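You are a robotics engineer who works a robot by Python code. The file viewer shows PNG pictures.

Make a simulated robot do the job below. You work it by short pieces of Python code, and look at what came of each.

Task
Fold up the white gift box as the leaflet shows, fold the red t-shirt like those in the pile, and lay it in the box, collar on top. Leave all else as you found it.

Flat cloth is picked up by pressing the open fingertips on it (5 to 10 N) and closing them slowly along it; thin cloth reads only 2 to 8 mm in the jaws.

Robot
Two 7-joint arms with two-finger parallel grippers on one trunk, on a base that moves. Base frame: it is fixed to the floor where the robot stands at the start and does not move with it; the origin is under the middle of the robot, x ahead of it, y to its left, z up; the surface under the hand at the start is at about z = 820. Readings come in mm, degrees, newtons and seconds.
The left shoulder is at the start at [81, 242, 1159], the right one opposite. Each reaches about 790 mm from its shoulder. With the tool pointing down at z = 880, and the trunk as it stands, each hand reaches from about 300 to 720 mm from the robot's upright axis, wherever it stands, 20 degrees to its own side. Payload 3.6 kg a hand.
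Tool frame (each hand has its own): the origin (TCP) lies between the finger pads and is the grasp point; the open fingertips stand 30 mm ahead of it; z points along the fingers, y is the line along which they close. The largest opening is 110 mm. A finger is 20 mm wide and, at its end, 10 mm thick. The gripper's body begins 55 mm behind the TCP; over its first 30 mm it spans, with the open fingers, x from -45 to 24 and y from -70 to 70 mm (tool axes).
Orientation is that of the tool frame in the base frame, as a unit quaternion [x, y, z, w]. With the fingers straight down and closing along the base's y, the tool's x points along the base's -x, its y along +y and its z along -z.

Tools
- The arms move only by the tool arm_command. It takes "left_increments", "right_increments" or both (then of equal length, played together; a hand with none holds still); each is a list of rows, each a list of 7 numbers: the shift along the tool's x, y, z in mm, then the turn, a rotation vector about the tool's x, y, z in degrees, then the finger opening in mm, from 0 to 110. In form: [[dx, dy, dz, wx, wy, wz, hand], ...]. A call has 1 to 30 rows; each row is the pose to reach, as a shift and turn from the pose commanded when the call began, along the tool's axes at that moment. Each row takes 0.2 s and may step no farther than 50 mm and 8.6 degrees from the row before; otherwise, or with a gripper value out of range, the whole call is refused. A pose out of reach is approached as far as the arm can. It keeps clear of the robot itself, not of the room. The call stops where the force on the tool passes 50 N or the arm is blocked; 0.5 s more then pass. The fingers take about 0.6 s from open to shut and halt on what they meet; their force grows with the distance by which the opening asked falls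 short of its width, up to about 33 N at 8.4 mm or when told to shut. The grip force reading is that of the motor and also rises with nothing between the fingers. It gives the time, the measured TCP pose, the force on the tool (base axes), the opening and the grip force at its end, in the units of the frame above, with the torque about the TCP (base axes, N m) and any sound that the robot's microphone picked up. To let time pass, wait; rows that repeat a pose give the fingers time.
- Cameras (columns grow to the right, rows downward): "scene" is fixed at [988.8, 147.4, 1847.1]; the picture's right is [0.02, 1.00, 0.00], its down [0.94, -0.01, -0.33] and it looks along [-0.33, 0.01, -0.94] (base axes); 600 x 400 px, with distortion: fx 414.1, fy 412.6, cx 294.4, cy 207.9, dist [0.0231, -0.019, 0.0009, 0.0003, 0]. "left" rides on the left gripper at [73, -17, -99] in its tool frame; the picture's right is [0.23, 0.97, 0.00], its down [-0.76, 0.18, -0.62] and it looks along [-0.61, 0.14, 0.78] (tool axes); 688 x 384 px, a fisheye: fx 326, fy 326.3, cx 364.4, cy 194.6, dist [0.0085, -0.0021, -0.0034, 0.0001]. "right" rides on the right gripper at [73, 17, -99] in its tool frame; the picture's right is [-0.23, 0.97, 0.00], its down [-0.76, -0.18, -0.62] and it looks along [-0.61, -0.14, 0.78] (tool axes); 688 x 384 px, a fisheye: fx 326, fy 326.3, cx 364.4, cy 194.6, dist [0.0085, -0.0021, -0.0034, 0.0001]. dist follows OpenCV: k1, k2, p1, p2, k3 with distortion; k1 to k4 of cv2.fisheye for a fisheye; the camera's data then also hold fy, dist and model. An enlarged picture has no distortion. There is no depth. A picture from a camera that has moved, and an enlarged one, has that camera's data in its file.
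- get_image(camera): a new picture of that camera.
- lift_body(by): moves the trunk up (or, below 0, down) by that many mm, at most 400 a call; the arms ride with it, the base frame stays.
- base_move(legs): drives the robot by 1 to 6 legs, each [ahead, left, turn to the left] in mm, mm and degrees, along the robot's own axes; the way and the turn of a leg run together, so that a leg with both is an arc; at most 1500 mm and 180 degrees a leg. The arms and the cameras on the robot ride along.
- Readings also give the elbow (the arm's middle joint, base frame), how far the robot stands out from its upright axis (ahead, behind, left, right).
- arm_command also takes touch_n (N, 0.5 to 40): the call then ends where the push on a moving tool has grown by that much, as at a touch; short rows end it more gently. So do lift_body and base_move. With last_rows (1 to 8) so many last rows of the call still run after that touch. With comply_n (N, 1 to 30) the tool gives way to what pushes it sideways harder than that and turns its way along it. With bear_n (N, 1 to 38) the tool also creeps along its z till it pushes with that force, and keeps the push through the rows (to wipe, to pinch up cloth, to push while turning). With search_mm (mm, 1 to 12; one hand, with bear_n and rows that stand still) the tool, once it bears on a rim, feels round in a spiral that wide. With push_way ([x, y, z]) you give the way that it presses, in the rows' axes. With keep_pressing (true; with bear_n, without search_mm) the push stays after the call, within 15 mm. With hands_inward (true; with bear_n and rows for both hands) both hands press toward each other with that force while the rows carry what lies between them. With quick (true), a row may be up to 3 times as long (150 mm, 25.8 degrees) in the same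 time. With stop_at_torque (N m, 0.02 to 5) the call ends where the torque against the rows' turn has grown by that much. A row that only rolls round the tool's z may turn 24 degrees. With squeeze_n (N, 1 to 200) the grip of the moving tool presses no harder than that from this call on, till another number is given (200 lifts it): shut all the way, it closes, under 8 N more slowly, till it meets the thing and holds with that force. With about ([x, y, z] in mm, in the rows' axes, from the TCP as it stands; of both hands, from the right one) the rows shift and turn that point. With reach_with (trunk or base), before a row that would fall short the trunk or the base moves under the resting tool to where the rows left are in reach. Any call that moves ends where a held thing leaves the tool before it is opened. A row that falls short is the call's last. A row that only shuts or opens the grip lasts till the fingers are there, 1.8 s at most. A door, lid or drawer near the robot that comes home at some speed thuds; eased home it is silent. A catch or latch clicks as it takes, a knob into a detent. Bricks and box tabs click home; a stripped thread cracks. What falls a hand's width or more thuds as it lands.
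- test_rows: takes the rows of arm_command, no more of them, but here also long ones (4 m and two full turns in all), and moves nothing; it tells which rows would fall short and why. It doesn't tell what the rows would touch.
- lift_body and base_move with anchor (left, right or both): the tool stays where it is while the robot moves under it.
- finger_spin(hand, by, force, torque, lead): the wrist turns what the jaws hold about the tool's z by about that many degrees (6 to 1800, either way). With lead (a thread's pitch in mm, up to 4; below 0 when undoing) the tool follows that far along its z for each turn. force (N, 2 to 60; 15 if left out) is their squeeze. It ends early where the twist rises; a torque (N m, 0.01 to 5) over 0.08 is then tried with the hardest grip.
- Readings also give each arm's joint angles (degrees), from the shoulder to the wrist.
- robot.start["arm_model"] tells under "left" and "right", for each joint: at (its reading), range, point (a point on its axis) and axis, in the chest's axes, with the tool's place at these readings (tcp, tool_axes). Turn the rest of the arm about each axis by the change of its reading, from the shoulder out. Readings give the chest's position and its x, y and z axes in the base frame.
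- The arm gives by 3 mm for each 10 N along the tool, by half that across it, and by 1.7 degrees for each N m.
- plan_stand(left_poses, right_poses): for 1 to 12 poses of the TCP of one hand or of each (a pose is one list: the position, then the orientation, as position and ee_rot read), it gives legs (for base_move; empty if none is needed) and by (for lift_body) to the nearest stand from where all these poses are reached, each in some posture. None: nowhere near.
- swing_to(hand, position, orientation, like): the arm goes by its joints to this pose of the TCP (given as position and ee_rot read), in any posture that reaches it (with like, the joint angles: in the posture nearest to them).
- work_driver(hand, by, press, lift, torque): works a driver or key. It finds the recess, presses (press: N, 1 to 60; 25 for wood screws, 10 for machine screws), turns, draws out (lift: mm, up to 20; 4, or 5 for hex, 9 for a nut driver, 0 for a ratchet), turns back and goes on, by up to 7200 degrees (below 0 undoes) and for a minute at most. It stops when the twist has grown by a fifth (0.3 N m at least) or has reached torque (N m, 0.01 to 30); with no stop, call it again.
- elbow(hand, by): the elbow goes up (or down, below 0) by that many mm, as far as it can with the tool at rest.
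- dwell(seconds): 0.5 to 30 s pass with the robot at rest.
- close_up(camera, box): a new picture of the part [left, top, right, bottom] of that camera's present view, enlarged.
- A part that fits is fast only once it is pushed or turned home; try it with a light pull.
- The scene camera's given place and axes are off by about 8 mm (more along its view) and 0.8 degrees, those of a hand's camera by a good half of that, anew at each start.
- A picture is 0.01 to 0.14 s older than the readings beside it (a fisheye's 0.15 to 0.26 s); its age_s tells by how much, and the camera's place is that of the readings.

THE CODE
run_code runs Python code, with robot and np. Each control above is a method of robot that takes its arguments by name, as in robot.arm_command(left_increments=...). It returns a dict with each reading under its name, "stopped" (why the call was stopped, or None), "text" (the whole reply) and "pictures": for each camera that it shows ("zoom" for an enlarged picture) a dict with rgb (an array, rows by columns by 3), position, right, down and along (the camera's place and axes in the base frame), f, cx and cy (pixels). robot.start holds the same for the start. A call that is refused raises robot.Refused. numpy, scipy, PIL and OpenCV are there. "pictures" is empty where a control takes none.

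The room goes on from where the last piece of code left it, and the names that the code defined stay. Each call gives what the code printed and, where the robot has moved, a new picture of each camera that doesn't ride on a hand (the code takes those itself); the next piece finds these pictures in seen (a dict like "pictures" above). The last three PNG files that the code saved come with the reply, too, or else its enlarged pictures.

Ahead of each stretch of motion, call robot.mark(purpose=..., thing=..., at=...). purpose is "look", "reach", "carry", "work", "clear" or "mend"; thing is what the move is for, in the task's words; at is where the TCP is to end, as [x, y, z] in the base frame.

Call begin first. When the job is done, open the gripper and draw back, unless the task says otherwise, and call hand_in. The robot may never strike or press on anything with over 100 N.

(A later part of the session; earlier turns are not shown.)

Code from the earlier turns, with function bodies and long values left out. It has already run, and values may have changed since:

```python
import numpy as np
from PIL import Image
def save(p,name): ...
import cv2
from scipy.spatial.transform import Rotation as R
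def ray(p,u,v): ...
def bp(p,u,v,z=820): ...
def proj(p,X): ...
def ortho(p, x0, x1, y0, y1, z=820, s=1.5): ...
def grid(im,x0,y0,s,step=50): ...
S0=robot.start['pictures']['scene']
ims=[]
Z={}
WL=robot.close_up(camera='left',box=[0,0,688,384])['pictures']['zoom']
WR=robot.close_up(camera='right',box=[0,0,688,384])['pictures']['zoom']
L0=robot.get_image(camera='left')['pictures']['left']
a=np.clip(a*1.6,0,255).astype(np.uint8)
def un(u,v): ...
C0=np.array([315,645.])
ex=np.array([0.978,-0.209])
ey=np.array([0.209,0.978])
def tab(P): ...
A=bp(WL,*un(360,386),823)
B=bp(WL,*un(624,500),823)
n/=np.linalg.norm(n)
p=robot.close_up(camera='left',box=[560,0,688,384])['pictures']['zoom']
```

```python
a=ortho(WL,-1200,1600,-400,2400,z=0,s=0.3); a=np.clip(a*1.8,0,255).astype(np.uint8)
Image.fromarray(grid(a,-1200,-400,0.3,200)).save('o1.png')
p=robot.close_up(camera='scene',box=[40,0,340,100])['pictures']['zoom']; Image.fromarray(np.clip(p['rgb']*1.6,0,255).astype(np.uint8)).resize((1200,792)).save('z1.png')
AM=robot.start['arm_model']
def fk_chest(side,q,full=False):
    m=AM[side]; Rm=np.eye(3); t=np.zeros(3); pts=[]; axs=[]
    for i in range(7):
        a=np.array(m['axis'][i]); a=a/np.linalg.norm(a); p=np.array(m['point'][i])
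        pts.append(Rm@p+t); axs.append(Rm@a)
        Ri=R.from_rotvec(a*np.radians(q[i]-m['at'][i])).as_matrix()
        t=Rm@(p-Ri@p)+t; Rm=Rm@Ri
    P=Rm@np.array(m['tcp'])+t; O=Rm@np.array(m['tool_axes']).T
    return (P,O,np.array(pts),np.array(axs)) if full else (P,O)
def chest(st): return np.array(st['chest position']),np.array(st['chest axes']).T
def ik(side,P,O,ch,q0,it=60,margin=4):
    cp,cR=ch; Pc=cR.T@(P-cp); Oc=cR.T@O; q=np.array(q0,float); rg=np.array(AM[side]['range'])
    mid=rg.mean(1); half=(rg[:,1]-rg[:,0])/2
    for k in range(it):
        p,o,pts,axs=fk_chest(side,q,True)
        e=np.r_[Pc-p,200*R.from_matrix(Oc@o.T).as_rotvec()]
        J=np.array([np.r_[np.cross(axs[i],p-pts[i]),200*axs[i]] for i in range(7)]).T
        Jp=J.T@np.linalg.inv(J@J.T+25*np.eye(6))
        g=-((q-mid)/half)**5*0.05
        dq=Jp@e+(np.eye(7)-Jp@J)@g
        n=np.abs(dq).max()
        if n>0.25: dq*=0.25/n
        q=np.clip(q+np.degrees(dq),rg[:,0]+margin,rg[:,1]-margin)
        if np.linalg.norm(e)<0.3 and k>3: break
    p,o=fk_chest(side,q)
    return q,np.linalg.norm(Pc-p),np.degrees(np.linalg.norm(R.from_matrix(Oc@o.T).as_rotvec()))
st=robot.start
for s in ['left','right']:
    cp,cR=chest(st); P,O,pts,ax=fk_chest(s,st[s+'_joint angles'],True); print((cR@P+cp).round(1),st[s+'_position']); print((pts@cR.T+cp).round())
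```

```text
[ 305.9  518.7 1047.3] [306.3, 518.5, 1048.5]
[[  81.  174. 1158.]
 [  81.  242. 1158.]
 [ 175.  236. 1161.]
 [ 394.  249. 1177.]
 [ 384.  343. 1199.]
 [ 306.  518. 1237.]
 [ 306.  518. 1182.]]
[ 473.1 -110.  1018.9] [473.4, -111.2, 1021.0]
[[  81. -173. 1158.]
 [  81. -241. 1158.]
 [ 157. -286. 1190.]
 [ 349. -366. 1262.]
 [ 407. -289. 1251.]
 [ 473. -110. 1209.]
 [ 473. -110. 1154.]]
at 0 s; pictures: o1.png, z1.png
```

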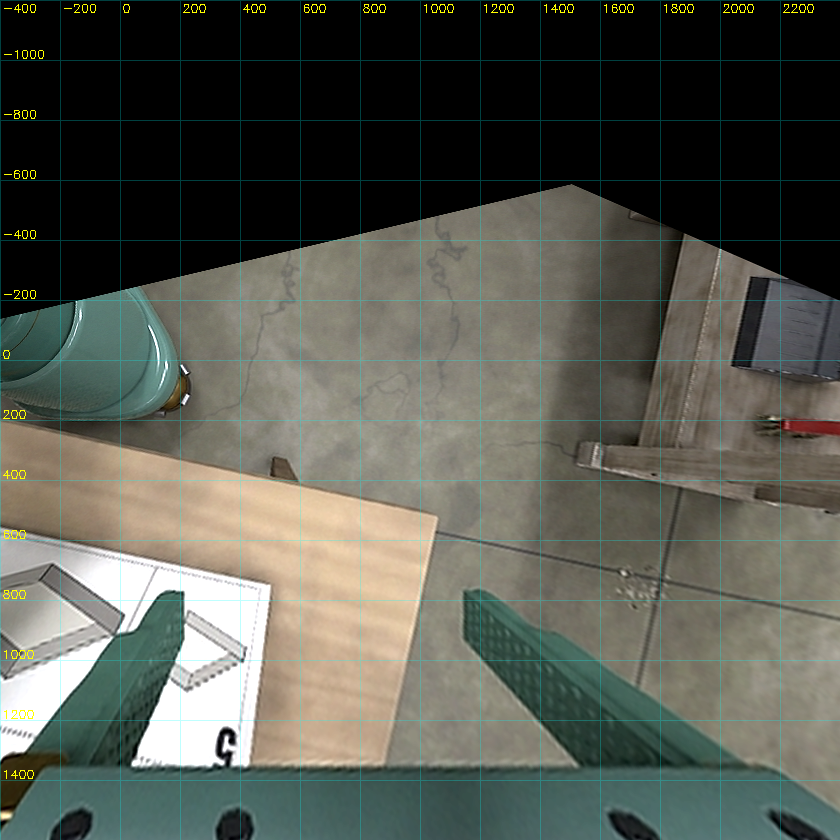

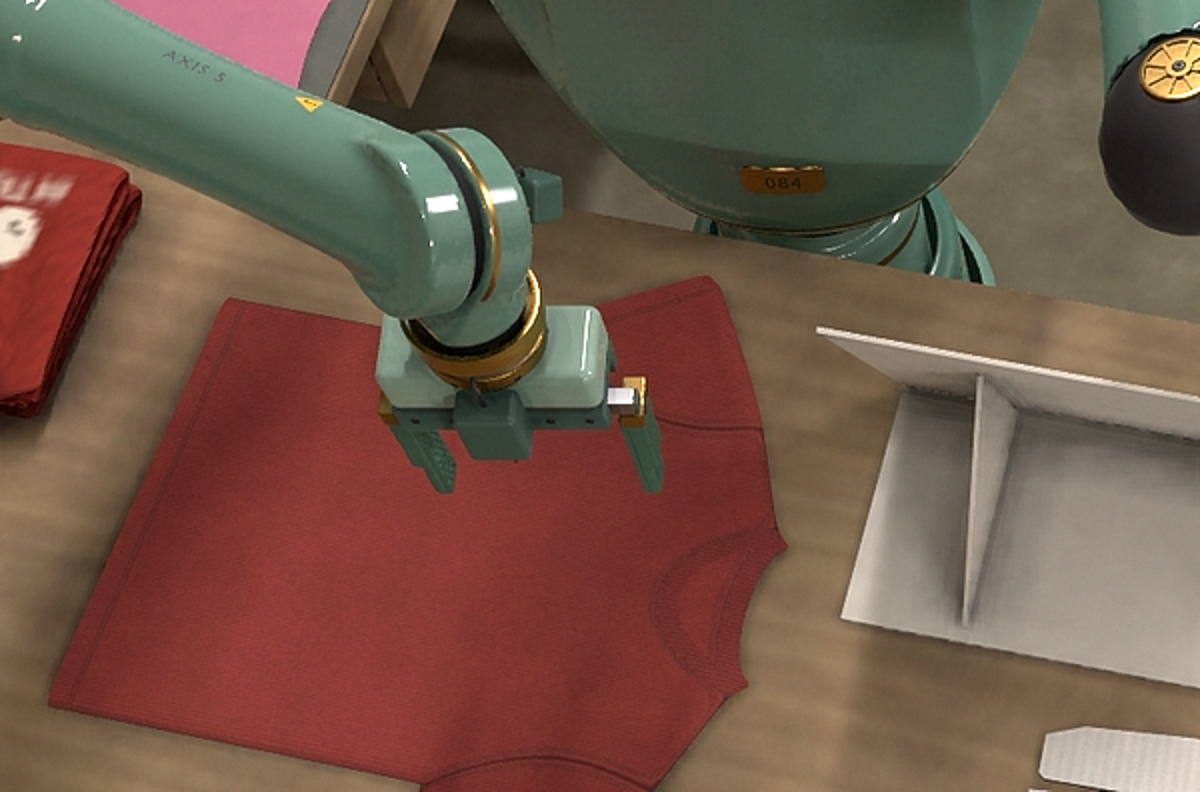

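```python
def Ori(z,x):
    z=np.array(z,float); z/=np.linalg.norm(z); x=np.array(x,float); x=x-z*(x@z); x/=np.linalg.norm(x)
    return np.stack([x,np.cross(z,x),z],1)
def Rx(a): return R.from_euler('x',a,degrees=True).as_matrix()
def Ry(a): return R.from_euler('y',a,degrees=True).as_matrix()
def Rz(a): return R.from_euler('z',a,degrees=True).as_matrix()
ch0=chest(robot.start)
rng=np.random.default_rng(0)
def sols(side,P,O,ch,n=40):
    rg=np.array(AM[side]['range']); out=[]
    for i in range(n):
        q,ep,er=ik(side,np.array(P,float),O,ch,rng.uniform(rg[:,0],rg[:,1]),it=80)
        if ep<1 and er<0.5 and all(np.abs(q-o).max()>25 for o in out): out.append(q)
    return out
def elbow_of(side,q,ch):
    return ch[1]@fk_chest(side,q,True)[2][3]+ch[0]
for side,sg in [('left',1),('right',-1)]:
    for nm,P,O in [('ear0',[440,sg*158,822],Ori([1,0,0],[0,sg,0])),('ear90',[440,sg*133,847],Ori([1,0,0],[0,0,1])),('down',[400,sg*133,870],Ori([0,0,-1],[1,0,0])),('downb',[400,sg*133,870],Ori([0,0,-1],[-1,0,0]))]:
        print(side,nm)
        for q in sols(side,P,O,ch0,25): print('   ',q.round(),elbow_of(side,q,ch0).round())
```

```text
left ear0
    [-18. -19.  -2. 112. -59.  10. -55.] [-32. 140. 884.]
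    [  69.   30. -131.  112.    7. -136.   85.] [313. 379. 998.]
    [ -18.  -11.   -8.  112. -159.   -6.   59.] [-34. 179. 873.]
    [-18. -14.  -5. 112. -19.   6. -89.] [-34. 164. 877.]
    [  76.   23. -142.  112.   83.  150.  161.] [ 342.  348. 1020.]
left ear90
    [ -19.  -16.  -10.  116. -158.   -3.  -40.] [-37. 149. 883.]
    [  1.  24. -45. 116. -62. -58. -77.] [ 59. 350. 864.]
    [  56.   35. -111.  116.  -12. -121.  -30.] [270. 398. 962.]
    [ 37.  37. -89. 115.  86. 101.  69.] [205. 409. 923.]
    [  75.   24. -134.  115.   22. -148.    4.] [ 339.  351. 1016.]
    [ -18.  -14.  -11.  116. -117.   -5.  -78.] [-36. 162. 879.]
left down
    [ 127.   19. -142.  120.  108.  -49.  -80.] [ 361.  326. 1273.]
    [  49.   28.  -50.  120.  122. -159.  -44.] [275. 368. 947.]
    [  66.   36.  -71.  120. -159.  126.   33.] [ 310.  405. 1018.]
    [ 109.   33. -121.  120. -117.   76.   66.] [ 357.  389. 1189.]
left downb
    [ 127.   18. -142.  120.  -97.   48. -106.] [ 361.  323. 1275.]
    [  56.   32.  -59.  120.  114. -141.  127.] [292. 389. 977.]
    [  87.   38.  -95.  120. -136.  101. -128.] [ 337.  413. 1098.]
right ear0
    [-14.   4. -19. 112. -94. -22.  12.] [ -20. -255.  862.]
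    [-18. -16.  -3. 112. 140.  -8. 118.] [ -33. -152.  880.]
    [  72.   28. -136.  112.   14. -141.   92.] [ 325. -367. 1007.]
    [ 25.  39. -75. 112. -45. -86.  38.] [ 155. -417.  909.]
    [ -17.   -6.  -11.  112.   56.   11. -161.] [ -32. -205.  868.]
    [ 20.  38. -70. 112.  85.  82. 168.] [ 138. -413.  902.]
right ear90
    [  69.   29. -127.  116.    9. -138.   -9.] [ 318. -370.  998.]
    [ -5.  18. -37. 116.  86.  47.  72.] [  29. -319.  859.]
    [-12.   6. -26. 116. -80. -30. -90.] [ -10. -260.  859.]
    [ -19.  -15.  -11.  116. -128.   -4.  -68.] [ -37. -156.  880.]
    [-19. -17.  -9. 116.  -6.   2. 166.] [ -37. -145.  884.]
    [  79.   20. -140.  116.   81.  156.   62.] [ 354. -331. 1031.]
    [ -19.  -18.   -8.  116.  -35.    3. -166.] [ -37. -140.  886.]
    [ 25.  36. -74. 116. -42. -87. -59.] [ 157. -402.  900.]
right down
    [ 100.   36. -109.  120. -126.   87.   60.] [ 349. -404. 1148.]
    [ 127.   19. -142.  120.  -97.   48.   74.] [ 361. -324. 1274.]
    [  69.   37.  -75.  120. -155.  122.   36.] [ 314. -408. 1030.]
    [  83.   39.  -90.  120.  107. -106.  -65.] [ 331. -413. 1081.]
right downb
    [  58.   33.  -61.  120.  113. -138.  126.] [ 294. -392.  984.]
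    [  71.   38.  -77.  120. -153.  120. -142.] [ 316. -409. 1036.]
    [ 127.   19. -142.  120.  108.  -49.  100.] [ 361. -325. 1273.]
at 0 s; pictures: none, as the robot has not moved
```

```python
ST={'last':robot.start}; CMD={}; LOG=[]
def meas(st,side): return np.array(st[side+'_position'],float),R.from_quat(st[side+'_ee_rot']).as_matrix()
def sync(sides=('left','right')):
    for s in sides:
        P,O=meas(ST['last'],s); CMD[s]=[P,O,CMD[s][2] if s in CMD else 110.]
sync()
def show(st,sides=('left','right')):
    print('t',st.get('t'),'stopped:',st.get('stopped'),'| base',st.get('robot x, y, heading'))
    for s in sides:
        print(' ',s,st[s+'_position'],'F',st[s+'_contact_force'],'T',st[s+'_wrist_torque'],'w',st[s+'_width'],'g',st[s+'_grasp_force'],'q',np.round(st[s+'_joint angles']).astype(int).tolist())
    known=('t:','left_','right_','trunk','robot x','stands out','chest')
    for l in st['text'].split('\n'):
        if l.strip() and not l.startswith(known): print('  >>',l)
def leg_to(a,b):
    # body twist from pose a to pose b (x,y,deg)
    th=np.radians((b[2]-a[2]+180)%360-180); d=Rz(-a[2])[:2,:2]@(np.array(b[:2],float)-np.array(a[:2],float))
    if abs(th)<1e-6: return [float(d[0]),float(d[1]),0.]
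    V=np.array([[np.sin(th),-(1-np.cos(th))],[1-np.cos(th),np.sin(th)]])/th
    v=np.linalg.solve(V,d); return [round(float(v[0]),1),round(float(v[1]),1),round(float(np.degrees(th)),2)]
def legs_via(ps):
    a=ST['last']['robot x, y, heading']; L=[]
    for b in ps: L.append(leg_to(a,b)); a=b
    return L
def drive(ps,**kw):
    L=legs_via(ps); st=robot.base_move(legs=L,**kw); ST['last']=st; sync(); print(L); show(st); return st
def TB(u,v,h): P=C0+u*ex+v*ey; return (P[0],P[1],h)
def local(st=None):
    x,y,h=(st or ST['last'])['robot x, y, heading']; return np.array([x,y,0.]),Rz(h)
ps=[(-190,50,-4),TB(-450,-480,-12)]
print(ps,legs_via(ps))
robot.mark(purpose='look',thing='leaflet',at=[182,713,1048])
st=drive(ps)
```

```text
[(-190, 50, -4), (np.float64(-225.41999999999996), np.float64(269.60999999999996), -12)] [[-190.7, 41.7, -4.0], [-65.7, 212.7, -8.0]]
[[-190.7, 41.7, -4.0], [-65.7, 212.7, -8.0]]
t 3.3 stopped: None | base [-231.2, 266.4, -12.0]
  left [180.0, 709.3, 1048.3] F [-0.2, -0.7, -1.0] T [0.01, -0.03, -0.01] w 110.0 g 0.2 q [102, -4, 76, 117, 37, 126, 21]
  right [211.8, 59.2, 1020.5] F [0.7, 0.4, -0.6] T [0.04, -0.01, -0.01] w 110.0 g 0.0 q [123, 28, -110, 104, -99, 93, -138]
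at 3 s; pictures: scene
```

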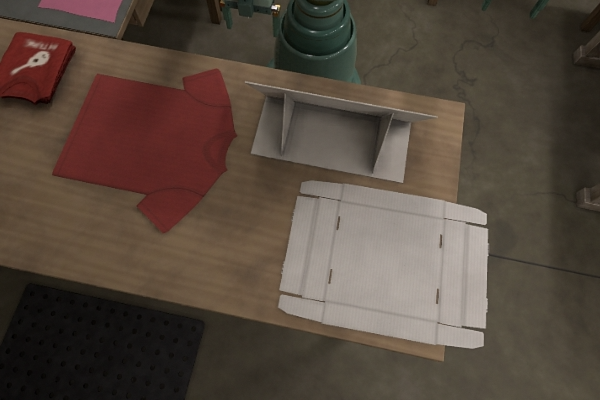

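```python
from scipy.spatial.transform import Slerp
S1=seen['scene']
ZS=robot.close_up(camera='scene',box=[40,60,250,240])['pictures']['zoom']
ZP=robot.close_up(camera='scene',box=[0,22,110,110])['pictures']['zoom']
def interp(wps,n=None,step=40,rstep=7.5,ease=True,minrows=2):
    # wps: list of (P,O,w), first = start; returns function of s in 0..1 and its length in rows
    L=[0.]
    for a,b in zip(wps[:-1],wps[1:]):
        d=max(np.linalg.norm(np.array(b[0])-np.array(a[0]))/step,np.degrees(R.from_matrix(b[1]@a[1].T).magnitude())/rstep,abs(b[2]-a[2])/45,1e-3)
        L.append(L[-1]+d)
    L=np.array(L); Ps=np.array([w[0] for w in wps],float); sl=Slerp(L,R.from_matrix([w[1] for w in wps])); ws=[w[2] for w in wps]
    def f(s):
        t=min(max(s,0),1)*L[-1]
        return (np.array([np.interp(t,L,Ps[:,i]) for i in range(3)]),sl(t).as_matrix(),float(np.interp(t,L,ws)))
    return f,L[-1]
def timing(L,minrows=2):
    n=max(int(np.ceil(L+1.0)),minrows)
    v=np.ones(n)
    if n>=3: v[0]=v[-1]=0.5
    return np.cumsum(v)/v.sum()
def rows_of(side,poses):
    P0,O0,_=CMD[side]
    return [[*np.round(O0.T@(np.array(P)-P0),2).tolist(),*np.round(np.degrees(R.from_matrix(O0.T@O).as_rotvec()),3).tolist(),round(float(np.clip(w,0,110)),1)] for P,O,w in poses]
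def plan(left=None,right=None,step=40,rstep=7.5,minrows=2):
    fs={}
    for s,w in (('left',left),('right',right)):
        if w is not None: fs[s]=interp([tuple(CMD[s])]+list(w),step=step,rstep=rstep)
    ss=timing(max(L for f,L in fs.values()),minrows)
    return {s:[f(x) for x in ss] for s,(f,L) in fs.items()}
def test(pl):
    n=len(next(iter(pl.values()))); idx=np.unique(np.round(np.linspace(0,n-1,min(n,30))).astype(int))
    r=robot.test_rows(**{s+'_increments':rows_of(s,[p[i] for i in idx]) for s,p in pl.items()})
    print(n,'rows:',r['text']); return r
def run(pl,quiet=False,**kw):
    n=len(next(iter(pl.values()))); k=int(np.ceil(n/30)); edges=np.round(np.linspace(0,n,k+1)).astype(int)
    for a,b in zip(edges[:-1],edges[1:]):
        st=robot.arm_command(**{s+'_increments':rows_of(s,p[a:b]) for s,p in pl.items()},**kw); ST['last']=st
        bad=bool(st['stopped']) or 'bear_n' in kw or 'comply_n' in kw
        for s,p in pl.items():
            CMD[s]=[np.array(p[b-1][0],float),p[b-1][1],p[b-1][2]]
            P,O=meas(st,s); e=np.linalg.norm(P-CMD[s][0]); er=np.degrees(R.from_matrix(O@CMD[s][1].T).magnitude())
            if bad or e>6 or er>3:
                print('  resync',s,'err',round(e,1),round(er,1)); CMD[s][0]=P; CMD[s][1]=O
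        if st['stopped']: break
    if not quiet: show(st,tuple(pl.keys()))
    return st
o,Rb=local()
def LP(p): o,Rb=local(); return o+Rb@np.array(p,float)
EAR0={'left':Ori([1,0,0],[0,1,0]),'right':Ori([1,0,0],[0,-1,0])}
pl=plan(left=[(LP([440,170,1000]),Rb@EAR0['left'],30)],right=[(LP([440,-170,1000]),Rb@EAR0['right'],30)])
r=test(pl); print(r.keys())
def sim(side,poses,st=None,q0=None):
    st=st or ST['last']; q=np.array(q0 if q0 is not None else st[side+'_joint angles']); ch=chest(st); o,Rb=local(st)
    for i,(P,O,w) in enumerate(poses):
        q,ep,er=ik(side,np.array(P),O,ch,q,it=30)
        print(i,q.round().astype(int),round(ep,1),round(er,1),(Rb.T@(elbow_of(side,q,ch)-o)).round())
sim('left',pl['left']); sim('right',pl['right'])
Image.fromarray(grid(np.clip(ortho(ZS,150,750,-560,60,z=822,s=1.6)*1.4,0,255).astype(np.uint8),150,-560,1.6)).save('o3.png'); save(ZP,'z1.png')
```

```text
18 rows: left hand would fall short: row 6, 7, 8, 9, 10, 11, 12, 13, 14, 15, 16, 17, 18 (row 6: joint 2, 4 at its end (1 is at the shoulder); short by 23.0 mm and 7.0 degrees; the last pose is in reach with the trunk moved by 50.0 mm; with reach_with the robot looks for a place from which the rows are in reach)
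right hand would fall short: row 14, 15, 16, 17, 18 (row 14: joint 3, 5 at its end (1 is at the shoulder); short by 7.0 mm and 9.0 degrees; the last pose is in reach with the trunk moved by 50.0 mm; with reach_with the robot looks for a place from which the rows are in reach)
dict_keys(['stopped', 'text', 'left hand would fall short', 'right hand would fall short', 'pictures'])
0 [102  -7  76 120  40 124  21] 0.0 0.0 [ 396.  233. 1177.]
1 [101 -12  75 126  47 122  18] 0.0 0.0 [ 394.  202. 1171.]
2 [ 99 -18  75 133  53 121  15] 0.0 0.0 [ 389.  171. 1163.]
3 [ 92 -19  70 139  56 127   9] 18.9 3.2 [ 386.  165. 1129.]
4 [ 81 -19  61 140  55 142   0] 27.5 2.5 [ 375.  163. 1074.]
5 [ 71 -19  54 140  55 153  -6] 38.9 5.3 [ 357.  161. 1027.]
6 [ 61 -19  46 140  58 160  -7] 50.6 9.3 [331. 159. 983.]
7 [ 48 -19  38 140  68 160   0] 61.7 14.5 [289. 156. 938.]
8 [ 29 -19  22 140  83 159  21] 97.4 21.1 [207. 149. 885.]
9 [ 15 -11  10 140 102 145  48] 126.8 24.8 [140. 188. 855.]
10 [  5  -6   2 140 116 127  68] 147.6 26.1 [ 87. 210. 846.]
11 [ -2  -1  -4 140 123 110  81] 156.6 25.4 [ 47. 233. 847.]
12 [ -6   4 -10 140 126  97  92] 149.7 22.8 [ 27. 258. 851.]
13 [ -7   9 -15 140 126  87 100] 130.7 19.1 [ 23. 283. 854.]
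14 [ -5  14 -20 140 125  79 106] 105.4 15.0 [ 29. 305. 856.]
15 [ -4  17 -25 140 123  72 112] 77.5 10.7 [ 40. 321. 859.]
16 [ -1  20 -28 140 121  65 116] 48.5 6.6 [ 51. 333. 861.]
17 [  0  21 -30 140 119  62 119] 33.7 4.5 [ 58. 340. 862.]
0 [ 124   28 -111  105 -102   93 -138] 0.0 0.0 [ 351. -364. 1267.]
1 [ 126   26 -112  108 -106   93 -138] 0.0 0.0 [ 350. -358. 1276.]
2 [ 128   25 -114  111 -111   94 -137] 0.0 0.0 [ 348. -352. 1285.]
3 [ 130   24 -116  115 -115   94 -136] 0.0 0.0 [ 347. -345. 1294.]
4 [ 132   22 -119  118 -120   94 -135] 0.0 0.0 [ 345. -336. 1304.]
5 [ 134   20 -121  122 -125   94 -134] 0.0 0.0 [ 343. -327. 1313.]
6 [ 135   18 -124  125 -130   94 -132] 0.0 0.0 [ 341. -315. 1322.]
7 [ 137   15 -128  129 -136   95 -130] 0.0 0.0 [ 339. -301. 1330.]
8 [ 139   12 -131  132 -141   96 -127] 0.0 0.0 [ 336. -284. 1338.]
9 [ 140    8 -135  135 -147   97 -125] 0.0 0.0 [ 334. -265. 1345.]
10 [ 142    3 -139  137 -154   99 -122] 0.0 0.0 [ 331. -241. 1350.]
11 [ 143   -3 -143  140 -159  100 -117] 4.2 0.6 [ 325. -208. 1354.]
12 [ 145  -12 -143  140 -160  100 -110] 33.1 4.6 [ 313. -162. 1356.]
13 [ 146  -19 -143  140 -160  102 -104] 52.7 9.4 [ 299. -125. 1352.]
14 [ 146  -19 -143  140 -160  107 -103] 48.2 17.7 [ 302. -125. 1349.]
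15 [ 145  -19 -143  140 -160  112 -101] 44.5 26.8 [ 305. -125. 1345.]
16 [ 143  -19 -143  140 -160  117 -100] 41.2 35.9 [ 310. -125. 1340.]
17 [ 142  -19 -143  140 -160  119 -100] 39.5 40.3 [ 313. -125. 1336.]
at 3 s; pictures: scene, o3.png, z1.png
```

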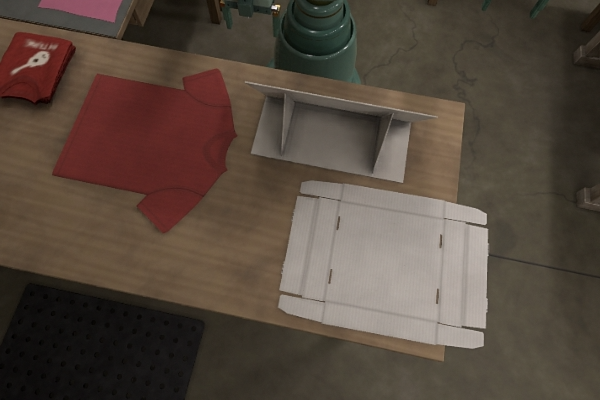

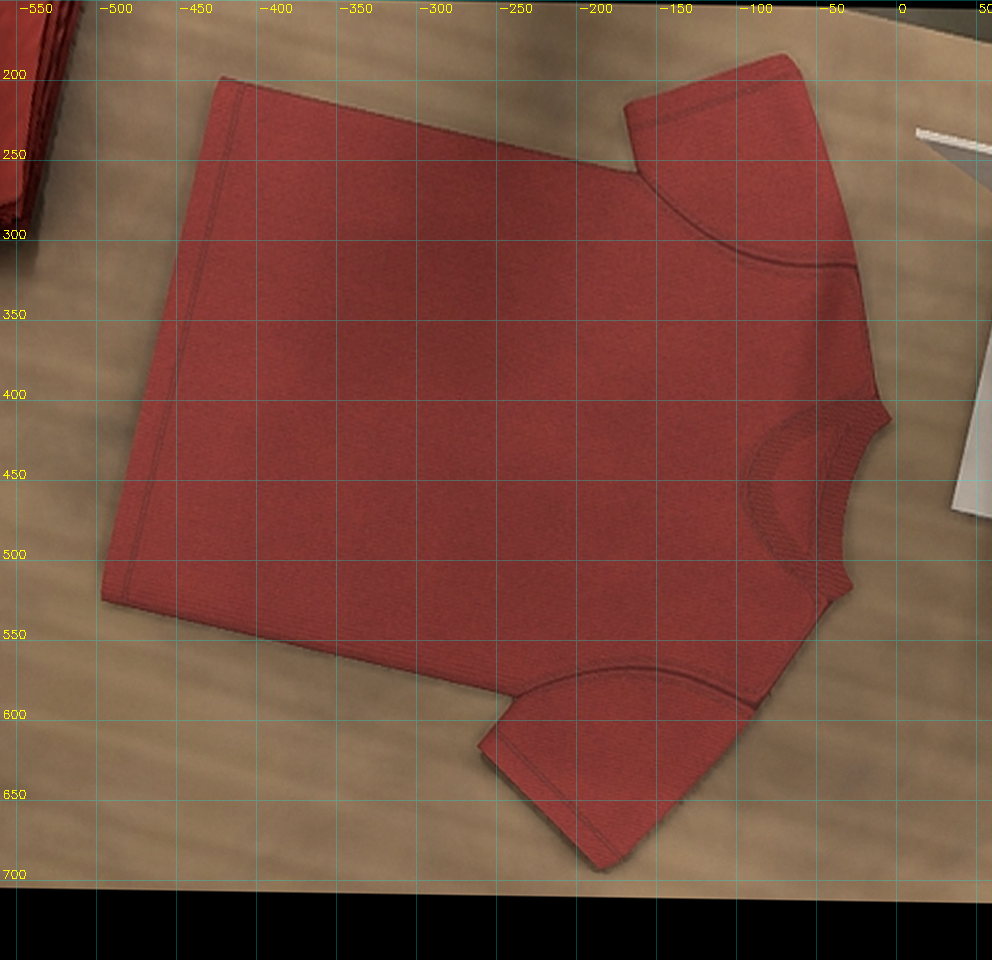

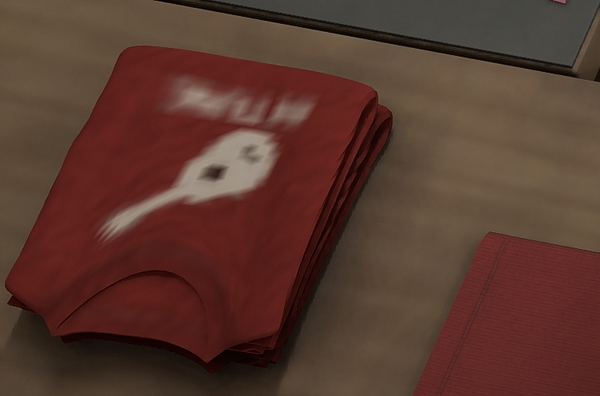

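```python
def chain(side,q,wps,ch=ch0,verbose=True):
    worst=0; out=[]
    for a,b in zip(wps[:-1],wps[1:]):
        f,L=interp([a,b]); n=int(np.ceil(L))
        for s in np.linspace(0,1,n+1)[1:]:
            P,O,w=f(s); q,ep,er=ik(side,P,O,ch,q,it=25); worst=max(worst,ep,er)
        out.append(q.round().astype(int))
        if verbose: print('     ',q.round().astype(int),round(worst,1),elbow_of(side,q,ch).round())
    return worst,out
DN=Ori([0,0,-1],[1,0,0])
for side,sg in [('left',1),('right',-1)]:
    E=EAR0[side]; A=lambda p:np.array([p[0],sg*p[1],p[2]],float)
    wps=[(A([490,158,822]),E,0),(A([490,133,847]),Rx(sg*90)@E,0),(A([490,120,845]),Rx(sg*125)@E,0),(A([490,133,847]),Rx(sg*90)@E,0),(A([500,133,930]),Ry(45)@Rx(sg*90)@E,0),(A([545,133,875]),DN,0),(A([590,95,875]),Rz(sg*115)@DN,0),(A([680,133,930]),Rz(sg*180)@DN,0),(A([640,95,875]),Rz(sg*65)@DN,0)]
    seenb=set()
    for q in sols(side,wps[0][0],E,ch0,40):
        key=(np.sign(q[5]),np.sign(q[4]),np.sign(q[6]))
        if key in seenb or not(-10<q[0]<40): continue
        seenb.add(key); print(side,q.round()); chain(side,q,wps)
```

```text
left [ 24.  35. -65. 106. -48. -74.  32.]
      [ 36  35 -80 109 -34 -88 -55] 0.0 [208. 398. 917.]
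      [ 41  33 -85 108 -30 -94 -86] 0.0 [226. 389. 922.]
      [ 33  35 -76 109 -36 -85 -57] 0.0 [197. 396. 911.]
      [  41   25  -45  127   50 -124  -86] 0.0 [250. 355. 919.]
      [  63   18  -50   84  104 -139  -81] 0.0 [336. 320. 992.]
      [  82   14  -75   65  106 -111   20] 0.0 [ 378.  292. 1068.]
      [  95   -8  -65    6   97 -106   47] 6.4 [ 387.  174. 1144.]
      [  80    1  -57   39   90 -114  -46] 6.4 [ 381.  224. 1067.]
left [  -8.   -9.   -8.  106.   63.    6. -167.]
      [  -9  -17   -7  109  -45   -2 -153] 0.0 [ 12. 146. 868.]
      [  -9  -16  -10  108  -90   -5 -140] 0.0 [ 13. 151. 866.]
      [  -8   -9  -13  109  -78  -11 -109] 0.0 [ 15. 185. 857.]
      [  21   -8  -19  127   23 -119 -130] 0.0 [167. 189. 861.]
      [  48  -19   11   85   42 -160 -115] 60.2 [287. 146. 942.]
      [  57  -19    0   65   47 -149    4] 60.2 [318. 142. 978.]
      [  93   -9  -10    6   43 -108   46] 60.2 [ 390.  186. 1152.]
      [  75   -4  -35   39   72 -122  -48] 60.2 [ 372.  204. 1048.]
left [ -9. -14.  -4. 106. 158.  -3.  99.]
      [ -7  -8 -14 109  95  13  66] 0.0 [ 17. 193. 855.]
      [ -5  -2 -22 108  90  24  35] 0.0 [ 30. 223. 849.]
      [ -4   3 -23 109  93  28  69] 0.0 [ 35. 249. 848.]
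      [ 27   7 -28 127 130 124 -16] 0.0 [200. 268. 869.]
      [ 55   9 -33  84 142 160 -35] 0.0 [319. 277. 956.]
      [ 57 -13  -9  65 115 151  67] 0.0 [325. 167. 975.]
      [ 94 -12  26   6 120 108 155] 7.8 [ 390.  190. 1151.]
      [  80  -19 -102    6 -117  119  -24] 1053.2 [ 348.  114. 1056.]
left [ -9. -19.   0. 106. -73.   7. -38.]
      [  -6   -3  -18  109  -76  -20 -102] 0.0 [ 23. 218. 851.]
      [  -1    6  -29  108  -72  -34 -127] 0.0 [ 47. 262. 847.]
      [ -3   6 -25 109 -71 -31 -95] 0.0 [ 40. 260. 848.]
      [  21   -6  -20  127   25 -119 -128] 0.0 [171. 199. 861.]
      [  48  -19   11   85   42 -160 -115] 60.2 [287. 146. 942.]
      [  57  -19    0   65   47 -149    4] 60.2 [318. 142. 978.]
      [  93   -9  -10    6   43 -108   46] 60.2 [ 390.  186. 1152.]
      [  75   -4  -35   39   72 -122  -48] 60.2 [ 372.  204. 1048.]
right [ 30.  37. -73. 106. -42. -80.  37.]
      [ 42  36 -86 109 -30 -94 -50] 0.0 [ 226. -400.  930.]
      [ 46  34 -91 108 -26 -98 -82] 0.0 [ 242. -389.  933.]
      [ 38  35 -81 109 -33 -89 -53] 0.0 [ 212. -399.  920.]
      [  46   29  -50  128   53 -123  -81] 0.0 [ 263. -372.  939.]
      [  66   21  -55   84  104 -133  -82] 0.0 [ 341. -329. 1006.]
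      [  83   15  -77   65  107 -110   19] 0.0 [ 379. -293. 1073.]
      [  95   -7  -66    6   98 -106   47] 6.2 [ 387. -174. 1144.]
      [  80    2  -58   39   91 -114  -46] 6.2 [ 381. -224. 1068.]
right [  -8.   -9.   -8.  106.   63.    6. -167.]
      [  -9  -17   -7  109  -44   -2 -153] 0.0 [  12. -146.  868.]
      [  -9  -17   -9  108  -90   -3 -142] 0.1 [  12. -143.  868.]
      [  -8  -10  -12  109  -77  -10 -111] 0.1 [  14. -179.  858.]
      [  21   -8  -18  128   23 -119 -130] 0.1 [ 168. -189.  861.]
      [  48  -19   11   85   42 -160 -115] 59.7 [ 287. -145.  942.]
      [  57  -19    1   65   47 -149    4] 59.7 [ 318. -140.  978.]
      [  93   -9  -10    6   43 -108   46] 59.7 [ 390. -186. 1151.]
      [  75   -4  -35   39   72 -122  -48] 59.7 [ 372. -203. 1047.]
at 3 s; pictures: none, as the robot has not moved
```

```python
st=ST['last']; ch=chest(st); o,Rb=local()
TG={}
for side,sg in [('left',1),('right',-1)]:
    P=LP([480,sg*175,940]); O=Rb@EAR0[side]
    q,ep,er=ik(side,P,O,ch,[22,38,-62,125,-48,-74,32]); print(side,q.round(),ep,er,Rb.T@(elbow_of(side,q,ch)-o)); TG[side]=(P,O,q)
    q0=np.array(st[side+'_joint angles']); P0=np.array(st[side+'_position'])
    for s in np.linspace(0,1,11):
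        p,oo=fk_chest(side,q0+(q-q0)*s); p=ch[1]@p+ch[0]; oo=ch[1]@oo; tip=p+30*oo[:,2]
        d=P-P0; t=np.clip((p-P0)@d/(d@d),0,1)
        print('  ',round(s,1),tab(tip),tip[2].round(),'dev',np.linalg.norm(p-P0-t*d).round())
```

```text
left [ 24.  42. -57. 130. -29. -79.  14.] 0.0016583474530624733 0.00032706006571537314 [160.21083564 433.21105909 923.33202385]
   0.0 [-147.   33.] 1018.0 dev 2.0
   0.1 [-270.   79.] 1091.0 dev 134.0
   0.2 [-346.   78.] 1220.0 dev 255.0
   0.3 [-346.   26.] 1363.0 dev 354.0
   0.4 [-272.  -63.] 1469.0 dev 426.0
   0.5 [-149. -166.] 1501.0 dev 465.0
   0.6 [ -18. -256.] 1451.0 dev 444.0
   0.7 [  82. -316.] 1335.0 dev 365.0
   0.8 [ 127. -340.] 1189.0 dev 248.0
   0.9 [ 114. -334.] 1048.0 dev 121.0
   1.0 [  55. -309.] 940.0 dev 0.0
right [ 24.  42. -57. 130. -29. -79.  13.] 0.001638609382889826 0.00032313831890674763 [ 160.76241838 -433.32323434  921.55233298]
   0.0 [  21. -596.] 989.0 dev 1.0
   0.1 [  -4. -528.] 958.0 dev 71.0
   0.2 [ -30. -465.] 953.0 dev 129.0
   0.3 [ -46. -416.] 970.0 dev 170.0
   0.4 [ -47. -389.] 999.0 dev 190.0
   0.5 [ -29. -385.] 1029.0 dev 187.0
   0.6 [   2. -407.] 1046.0 dev 163.0
   0.7 [  35. -451.] 1044.0 dev 121.0
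   0.8 [  61. -512.] 1022.0 dev 68.0
   0.9 [  70. -583.] 984.0 dev 33.0
   1.0 [  55. -659.] 940.0 dev 0.0
at 3 s; pictures: none, as the robot has not moved
```

```python
from scipy.optimize import minimize
def jpath(side,qa,qb,n=11):
    Ps=[];Os=[];Es=[]
    for s in np.linspace(0,1,n):
        p,oo,pts,_=fk_chest(side,qa+(qb-qa)*s,True); Ps.append(ch0[1]@p+ch0[0]); Os.append(ch0[1]@oo); Es.append(pts@ch0[1].T+ch0[0])
    Ps=np.array(Ps); d=Ps[-1]-Ps[0]; t=np.clip((Ps-Ps[0])@d/(d@d+1e-6),0,1)
    dev=np.linalg.norm(Ps-Ps[0]-t[:,None]*d,axis=1).max()
    return Ps,np.array(Os),np.array(Es),dev
q0=np.array(ST['last']['left_joint angles']); q1=TG['left'][2]; rg=np.array(AM['left']['range'])
def cost(qm):
    c=0
    for a,b in ((q0,qm),(qm,q1)):
        Ps,Os,Es,dev=jpath('left',a,b,8); tips=Ps+30*Os[:,:,2]
        c+=np.linalg.norm(np.diff(Ps,axis=0),axis=1).sum()+3*np.abs(b-a).max()+10*max(0,dev-140)
        c+=10*np.maximum(0,tips[:,0]-515).sum()+10*np.maximum(0,930-tips[:,2]).sum()
        c+=10*np.maximum(0,300-np.hypot(Es[:,5,0],Es[:,5,1])).sum()+10*np.maximum(0,330-np.hypot(tips[:,0],tips[:,1])).sum()
    return c+10*np.maximum(0,rg[:,0]+8-qm).sum()+10*np.maximum(0,qm-rg[:,1]+8).sum()
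best=[]
for k in range(4):
    r=minimize(cost,(q0+q1)/2+rng.normal(0,20,7),method='Nelder-Mead',options=dict(maxfev=900,initial_simplex=None)); best.append((r.fun,r.x))
best.sort(key=lambda x:x[0])
for f,x in best: print(round(f),x.round())
qm=best[0][1]
for a,b in ((q0,qm),(qm,q1)):
    Ps,Os,Es,dev=jpath('left',a,b,7); print(dev); print(np.c_[Ps,Os[:,:,2]*100,Es[:,3]].round())
```

```text
1588 [ -8. -15.  12. 134.  38.  32.  55.]
1589 [-17. -15.  15. 131.   4.  37.  91.]
1633 [-14.  -6.  12. 136.  48.  27.  -3.]
2260 [ -2. -15.  22. 176. -50. -32.  -2.]
121.5176414818374
[[ 306.  519. 1048.    0.    0. -100.  394.  249. 1177.]
 [ 238.  541. 1055.  -47.   28.  -84.  386.  237. 1083.]
 [ 209.  550. 1095.  -74.   52.  -43.  349.  225.  996.]
 [ 227.  539. 1138.  -71.   70.    8.  287.  211.  924.]
 [ 280.  506. 1152.  -41.   78.   48.  206.  197.  874.]
 [ 340.  450. 1124.    6.   75.   66.  113.  182.  852.]
 [ 379.  376. 1058.   53.   62.   58.   18.  167.  860.]]
135.2914830134853
[[ 3.790e+02  3.760e+02  1.058e+03  5.300e+01  6.200e+01  5.800e+01
   1.800e+01  1.670e+02  8.600e+02]
 [ 4.460e+02  2.650e+02  1.095e+03  7.400e+01  1.800e+01  6.500e+01
   4.500e+01  2.130e+02  8.480e+02]
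 [ 4.760e+02  1.610e+02  1.086e+03  8.300e+01 -2.100e+01  5.200e+01
   7.300e+01  2.590e+02  8.450e+02]
 [ 4.840e+02  9.600e+01  1.039e+03  8.700e+01 -4.300e+01  2.600e+01
   1.000e+02  3.050e+02  8.520e+02]
 [ 4.850e+02  8.400e+01  9.830e+02  9.100e+01 -4.100e+01  1.000e+00
   1.250e+02  3.510e+02  8.670e+02]
 [ 4.850e+02  1.180e+02  9.450e+02  9.700e+01 -2.300e+01 -1.000e+01
   1.450e+02  3.940e+02  8.910e+02]
 [ 4.780e+02  1.770e+02  9.400e+02  1.000e+02  0.000e+00  0.000e+00
   1.580e+02  4.350e+02  9.230e+02]]
at 3 s; pictures: none, as the robot has not moved
```

```python
qpre,ep,er=ik('left',np.array([470,165,850.]),EAR0['left'],ch0,[22,38,-62,110,-48,-74,32]); print(qpre.round())
res=[]
for y in [170,250]:
  for roll in [0,-30,-60,-90]:
    for yaw in [0,-15]:
        P=np.array([480,y,950.]); O=Rz(yaw)@Ry(-5)@Rx(roll)@EAR0['left']
        for q in sols('left',P,O,ch0,8):
            d1=jpath('left',q0,q,9); d2=jpath('left',q,qpre,9)
            res.append((max(d1[3],d2[3]),y,roll,yaw,q.round(),round(d1[3]),round(d2[3]),d1[0][:,0].max().round(),d1[0][:,2].min().round()))
res.sort(key=lambda r:r[0])
for r in res[:12]: print(r)
```

```text
[ 20.  38. -63. 114. -45. -75.  27.]
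(np.float64(165.76441969314055), 250, -90, -15, array([ -0., -18.,  24., 128.,  79., -56., -51.]), 166, 65, np.float64(504.0), np.float64(950.0))
(np.float64(169.3742858371677), 250, -90, 0, array([ -7., -14.,  10., 130.,  46., -27., -39.]), 169, 81, np.float64(491.0), np.float64(950.0))
(np.float64(173.67506056910204), 250, -60, 0, array([ -7., -13.,   9., 130.,  43., -26., -67.]), 174, 79, np.float64(491.0), np.float64(950.0))
(np.float64(176.0810557808895), 250, -90, 0, array([  -8.,   12.,   -5.,  130.,  145.,   23., -149.]), 176, 152, np.float64(515.0), np.float64(950.0))
(np.float64(182.86475842727435), 170, -90, -15, array([ -7., -18.,   6., 129.,  63., -39., -52.]), 183, 95, np.float64(513.0), np.float64(950.0))
(np.float64(185.10015318176494), 250, -30, 0, array([ -7., -10.,   7., 130.,  37., -24., -89.]), 185, 74, np.float64(491.0), np.float64(950.0))
(np.float64(190.40206567142968), 250, 0, -15, array([  -5.,   -2.,   13.,  128.,   72.,  -37., -134.]), 190, 47, np.float64(503.0), np.float64(950.0))
(np.float64(227.54965404157323), 250, -60, 0, array([ -8.,  -0.,   2., 130.,  11., -20., -30.]), 228, 57, np.float64(494.0), np.float64(950.0))
(np.float64(227.73228821947114), 250, -30, -15, array([ -7.,  32.,  -7., 128., 153.,  14., 167.]), 228, 115, np.float64(528.0), np.float64(950.0))
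(np.float64(254.4097801571592), 170, -90, -15, array([   2.,   31.,  -27.,  129.,  126.,   31., -122.]), 254, 155, np.float64(537.0), np.float64(950.0))
(np.float64(255.7482460959762), 170, -60, 0, array([  11.,   32.,  -42.,  128.,  103.,   63., -152.]), 256, 190, np.float64(527.0), np.float64(950.0))
(np.float64(258.4533602749895), 250, -90, -15, array([   0.,  -18.,   24.,  128., -131.,   57.,   98.]), 258, 158, np.float64(483.0), np.float64(950.0))
at 3 s; pictures: none, as the robot has not moved
```

```python
def swing(side,P,O,like=None):
    kw=dict(hand=side,position=[float(x) for x in P],orientation=R.from_matrix(O).as_quat().tolist())
    if like is not None: kw['like']=[float(x) for x in like]
    st=robot.swing_to(**kw); ST['last']=st; sync([side]); show(st,[side]); return st
o,Rb=local()
P=np.array([470,250,955.]); O=Rz(-15)@Ry(-5)@Rx(-90)@EAR0['left']
q,ep,er=ik('left',P,O,ch0,[-3,-8,15,128,65,-42,-50]); print(q.round(),ep,jpath('left',q0,q,9)[3],elbow_of('left',q,ch0))
robot.mark(purpose='look',thing='leaflet',at=LP(P).round().tolist())
try:
    swing('left',LP(P),Rb@O,q)
    L1=robot.get_image(camera='left')['pictures']['left']; Image.fromarray(L1['rgb']).rotate(180).save('l.png')
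    WL1=robot.close_up(camera='left',box=[0,0,688,384])['pictures']['zoom']; Image.fromarray(WL1['rgb']).rotate(180).save('z1.png')
except robot.Refused as e: print(e)
```

```text
[ -6.  -5.  15. 130.  73. -40. -45.] 0.002015458290198774 183.37255311618554 [ 21.42144713 224.70184962 850.85361112]
t 8.8 stopped: None | base [-231.2, 266.0, -12.0]
  left [280.8, 412.1, 953.7] F [-0.1, -0.9, -0.8] T [0.01, 0.01, 0.0] w 110.0 g 0.1 q [17, 67, -49, 130, -51, -53, 127]
at 9 s; pictures: scene, l.png, z1.png
```

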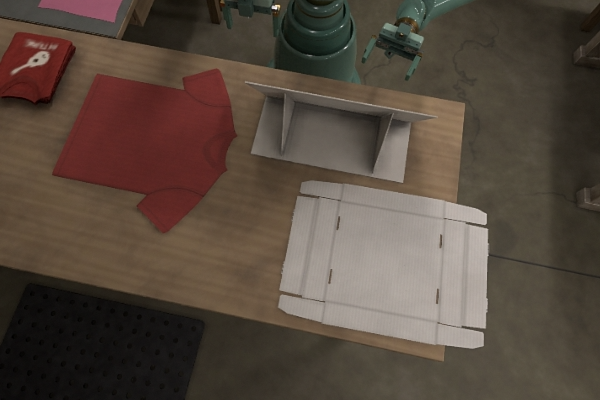

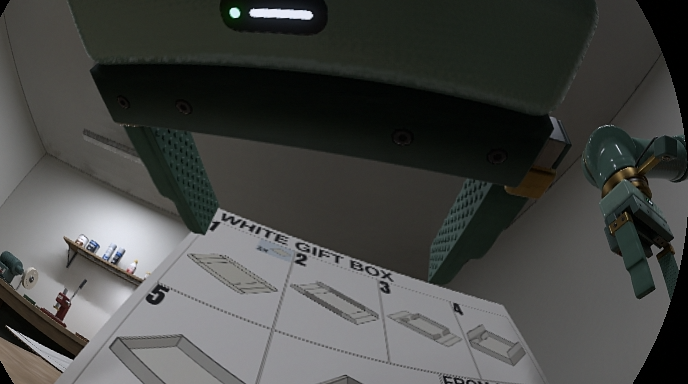

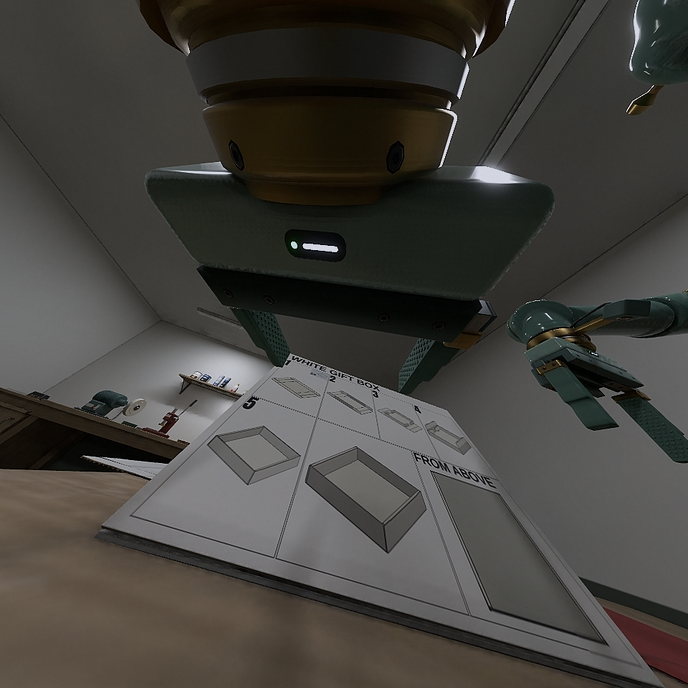

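```python
def zoom_at(cam,pic,uv,half):
    u,v=uv; H,W=pic['rgb'].shape[:2]
    b=[int(max(0,u-half)),int(max(0,v-half)),int(min(W,u+half)),int(min(H,v+half))]
    return robot.close_up(camera=cam,box=b)['pictures']['zoom']
A=np.array([381,500,824.]); B=np.array([295,95,824.]); up=np.array([0.978*140,-0.209*140,263.]); up/=np.linalg.norm(up); rt=(B-A)/np.linalg.norm(B-A)
def planeview(p,org,e1,e2,w,h,s):
    a,b=np.meshgrid(np.arange(0,w,1/s),np.arange(0,h,1/s)); P=org+a.reshape(-1,1)*e1+b.reshape(-1,1)*e2
    uv=proj(p,P).astype(np.float32); return cv2.remap(p['rgb'],uv[:,0].reshape(a.shape),uv[:,1].reshape(a.shape),cv2.INTER_CUBIC)
ims=[]
for uv in [(232,268),(334,298),(423,324),(497,343)]:
    z=zoom_at('left',L1,(687-uv[0],383-uv[1]),55); ims.append(z['rgb'][::-1,::-1])
Image.fromarray(np.clip(np.hstack(ims[:2])*1.7,0,255).astype(np.uint8)).save('z1.png')
Image.fromarray(np.clip(np.hstack(ims[2:])*1.7,0,255).astype(np.uint8)).save('z2.png')
Image.fromarray(np.clip(planeview(WL1,A+up*310-rt*20,rt,-up,460,330,2.2)*1.7,0,255).astype(np.uint8)).save('z3.png')
```

```text
at 9 s; pictures: z1.png, z2.png, z3.png
```

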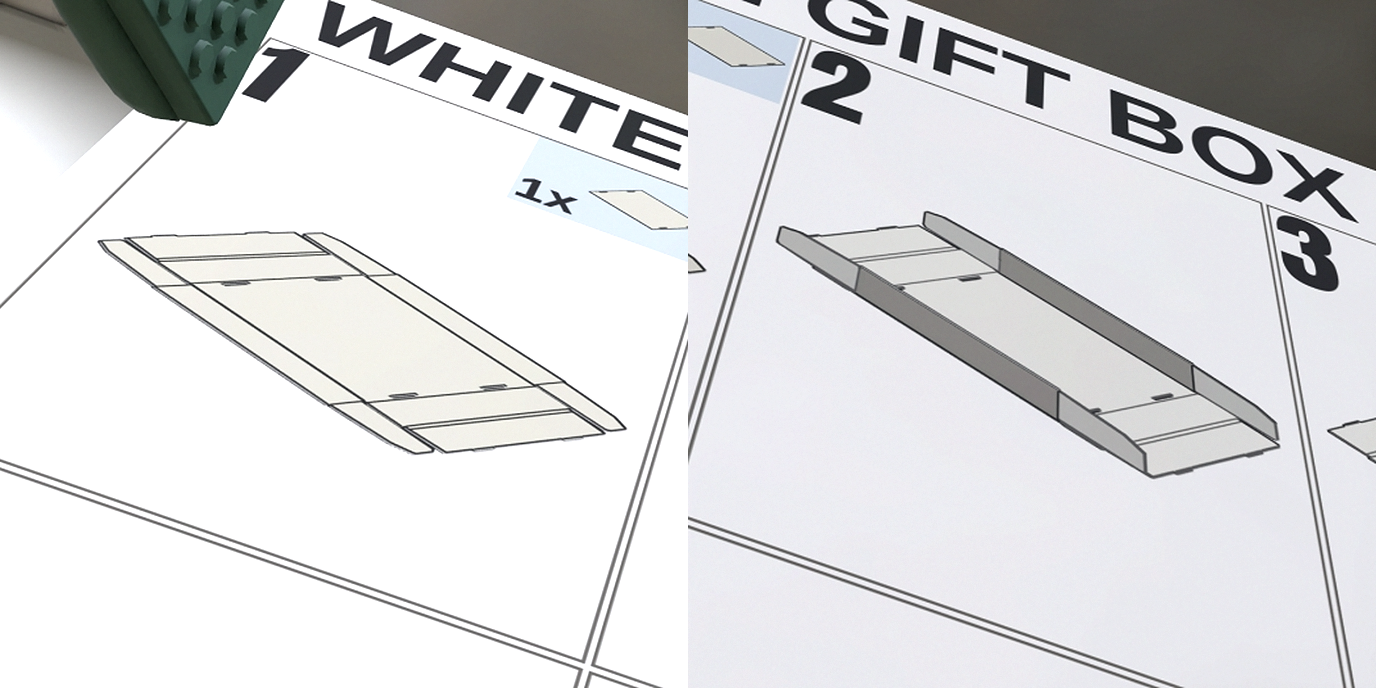

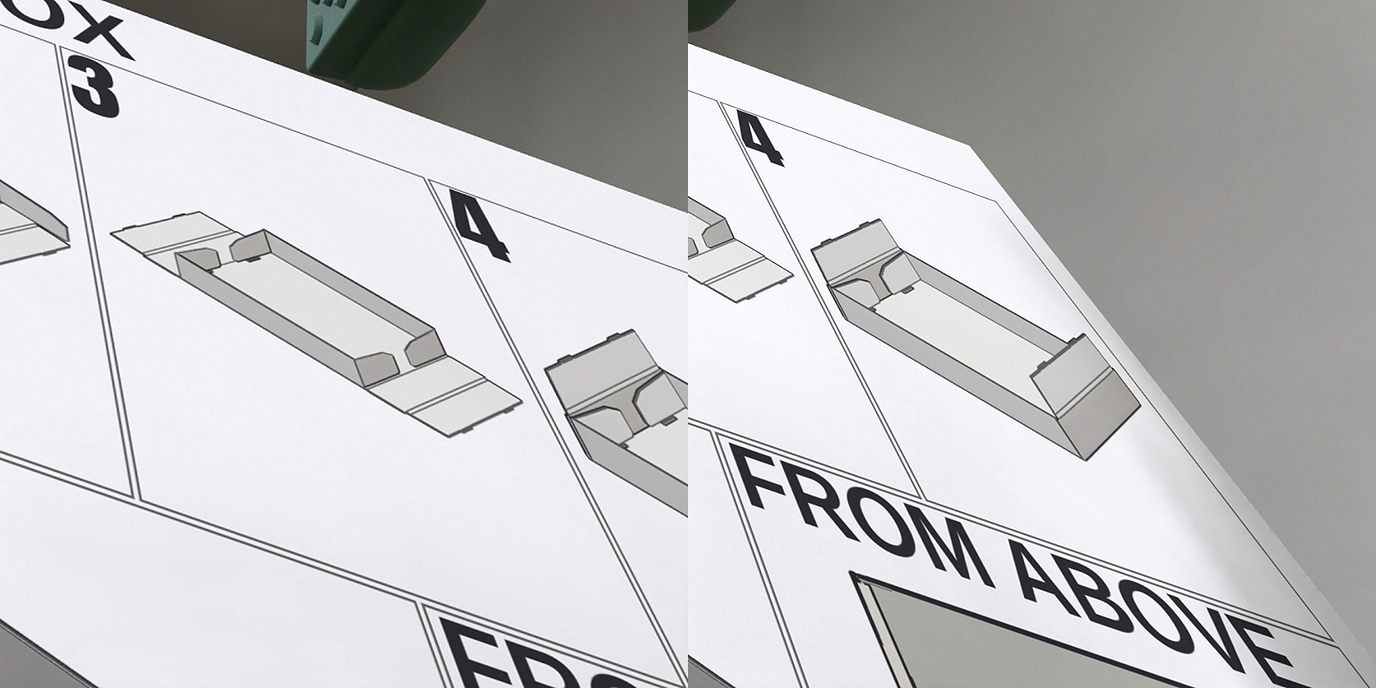

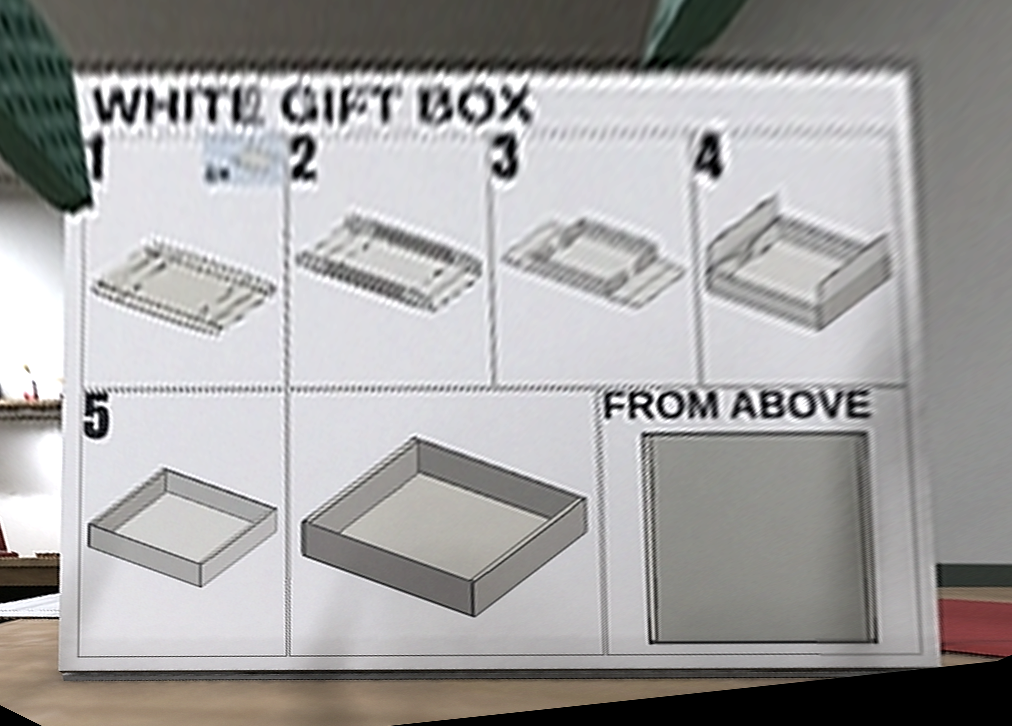

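```python
z=zoom_at('left',L1,(687-35,383-345),38); im=z['rgb'].copy()
BO=np.array([768,381,0.]); BH=-101.3
def BX(X,Y,Z): return BO+Rz(BH)@np.array([X,Y,0.])+np.array([0,0,Z])
for X,Y in [(-245,-140),(-245,-172),(-222,-180),(-135,-184),(-245,-125),(-245,125),(-245,140),(-245,172)]:
    u,v=proj(z,BX(X,Y,823))[0]; print(X,Y,round(u),round(v)); cv2.circle(im,(int(u),int(v)),3,(255,0,0),-1)
for X,Y in [(-163,-300),(-163,-200),(-163,0),(-163,212)]:
    u,v=proj(z,BX(X,Y,820))[0]; cv2.circle(im,(int(u),int(v)),3,(0,255,0),-1)
Image.fromarray(im[::-1,::-1]).resize((1032,1032)).save('z1.png'); print(z['f'],z['position'])
```

```text
-245 -140 431 588
-245 -172 477 592
-222 -180 449 581
-135 -184 305 535
-245 -125 413 586
-245 125 233 568
-245 140 227 568
-245 172 214 567
413.9 [191.2 439.5 873.2]
at 9 s; pictures: z1.png
```

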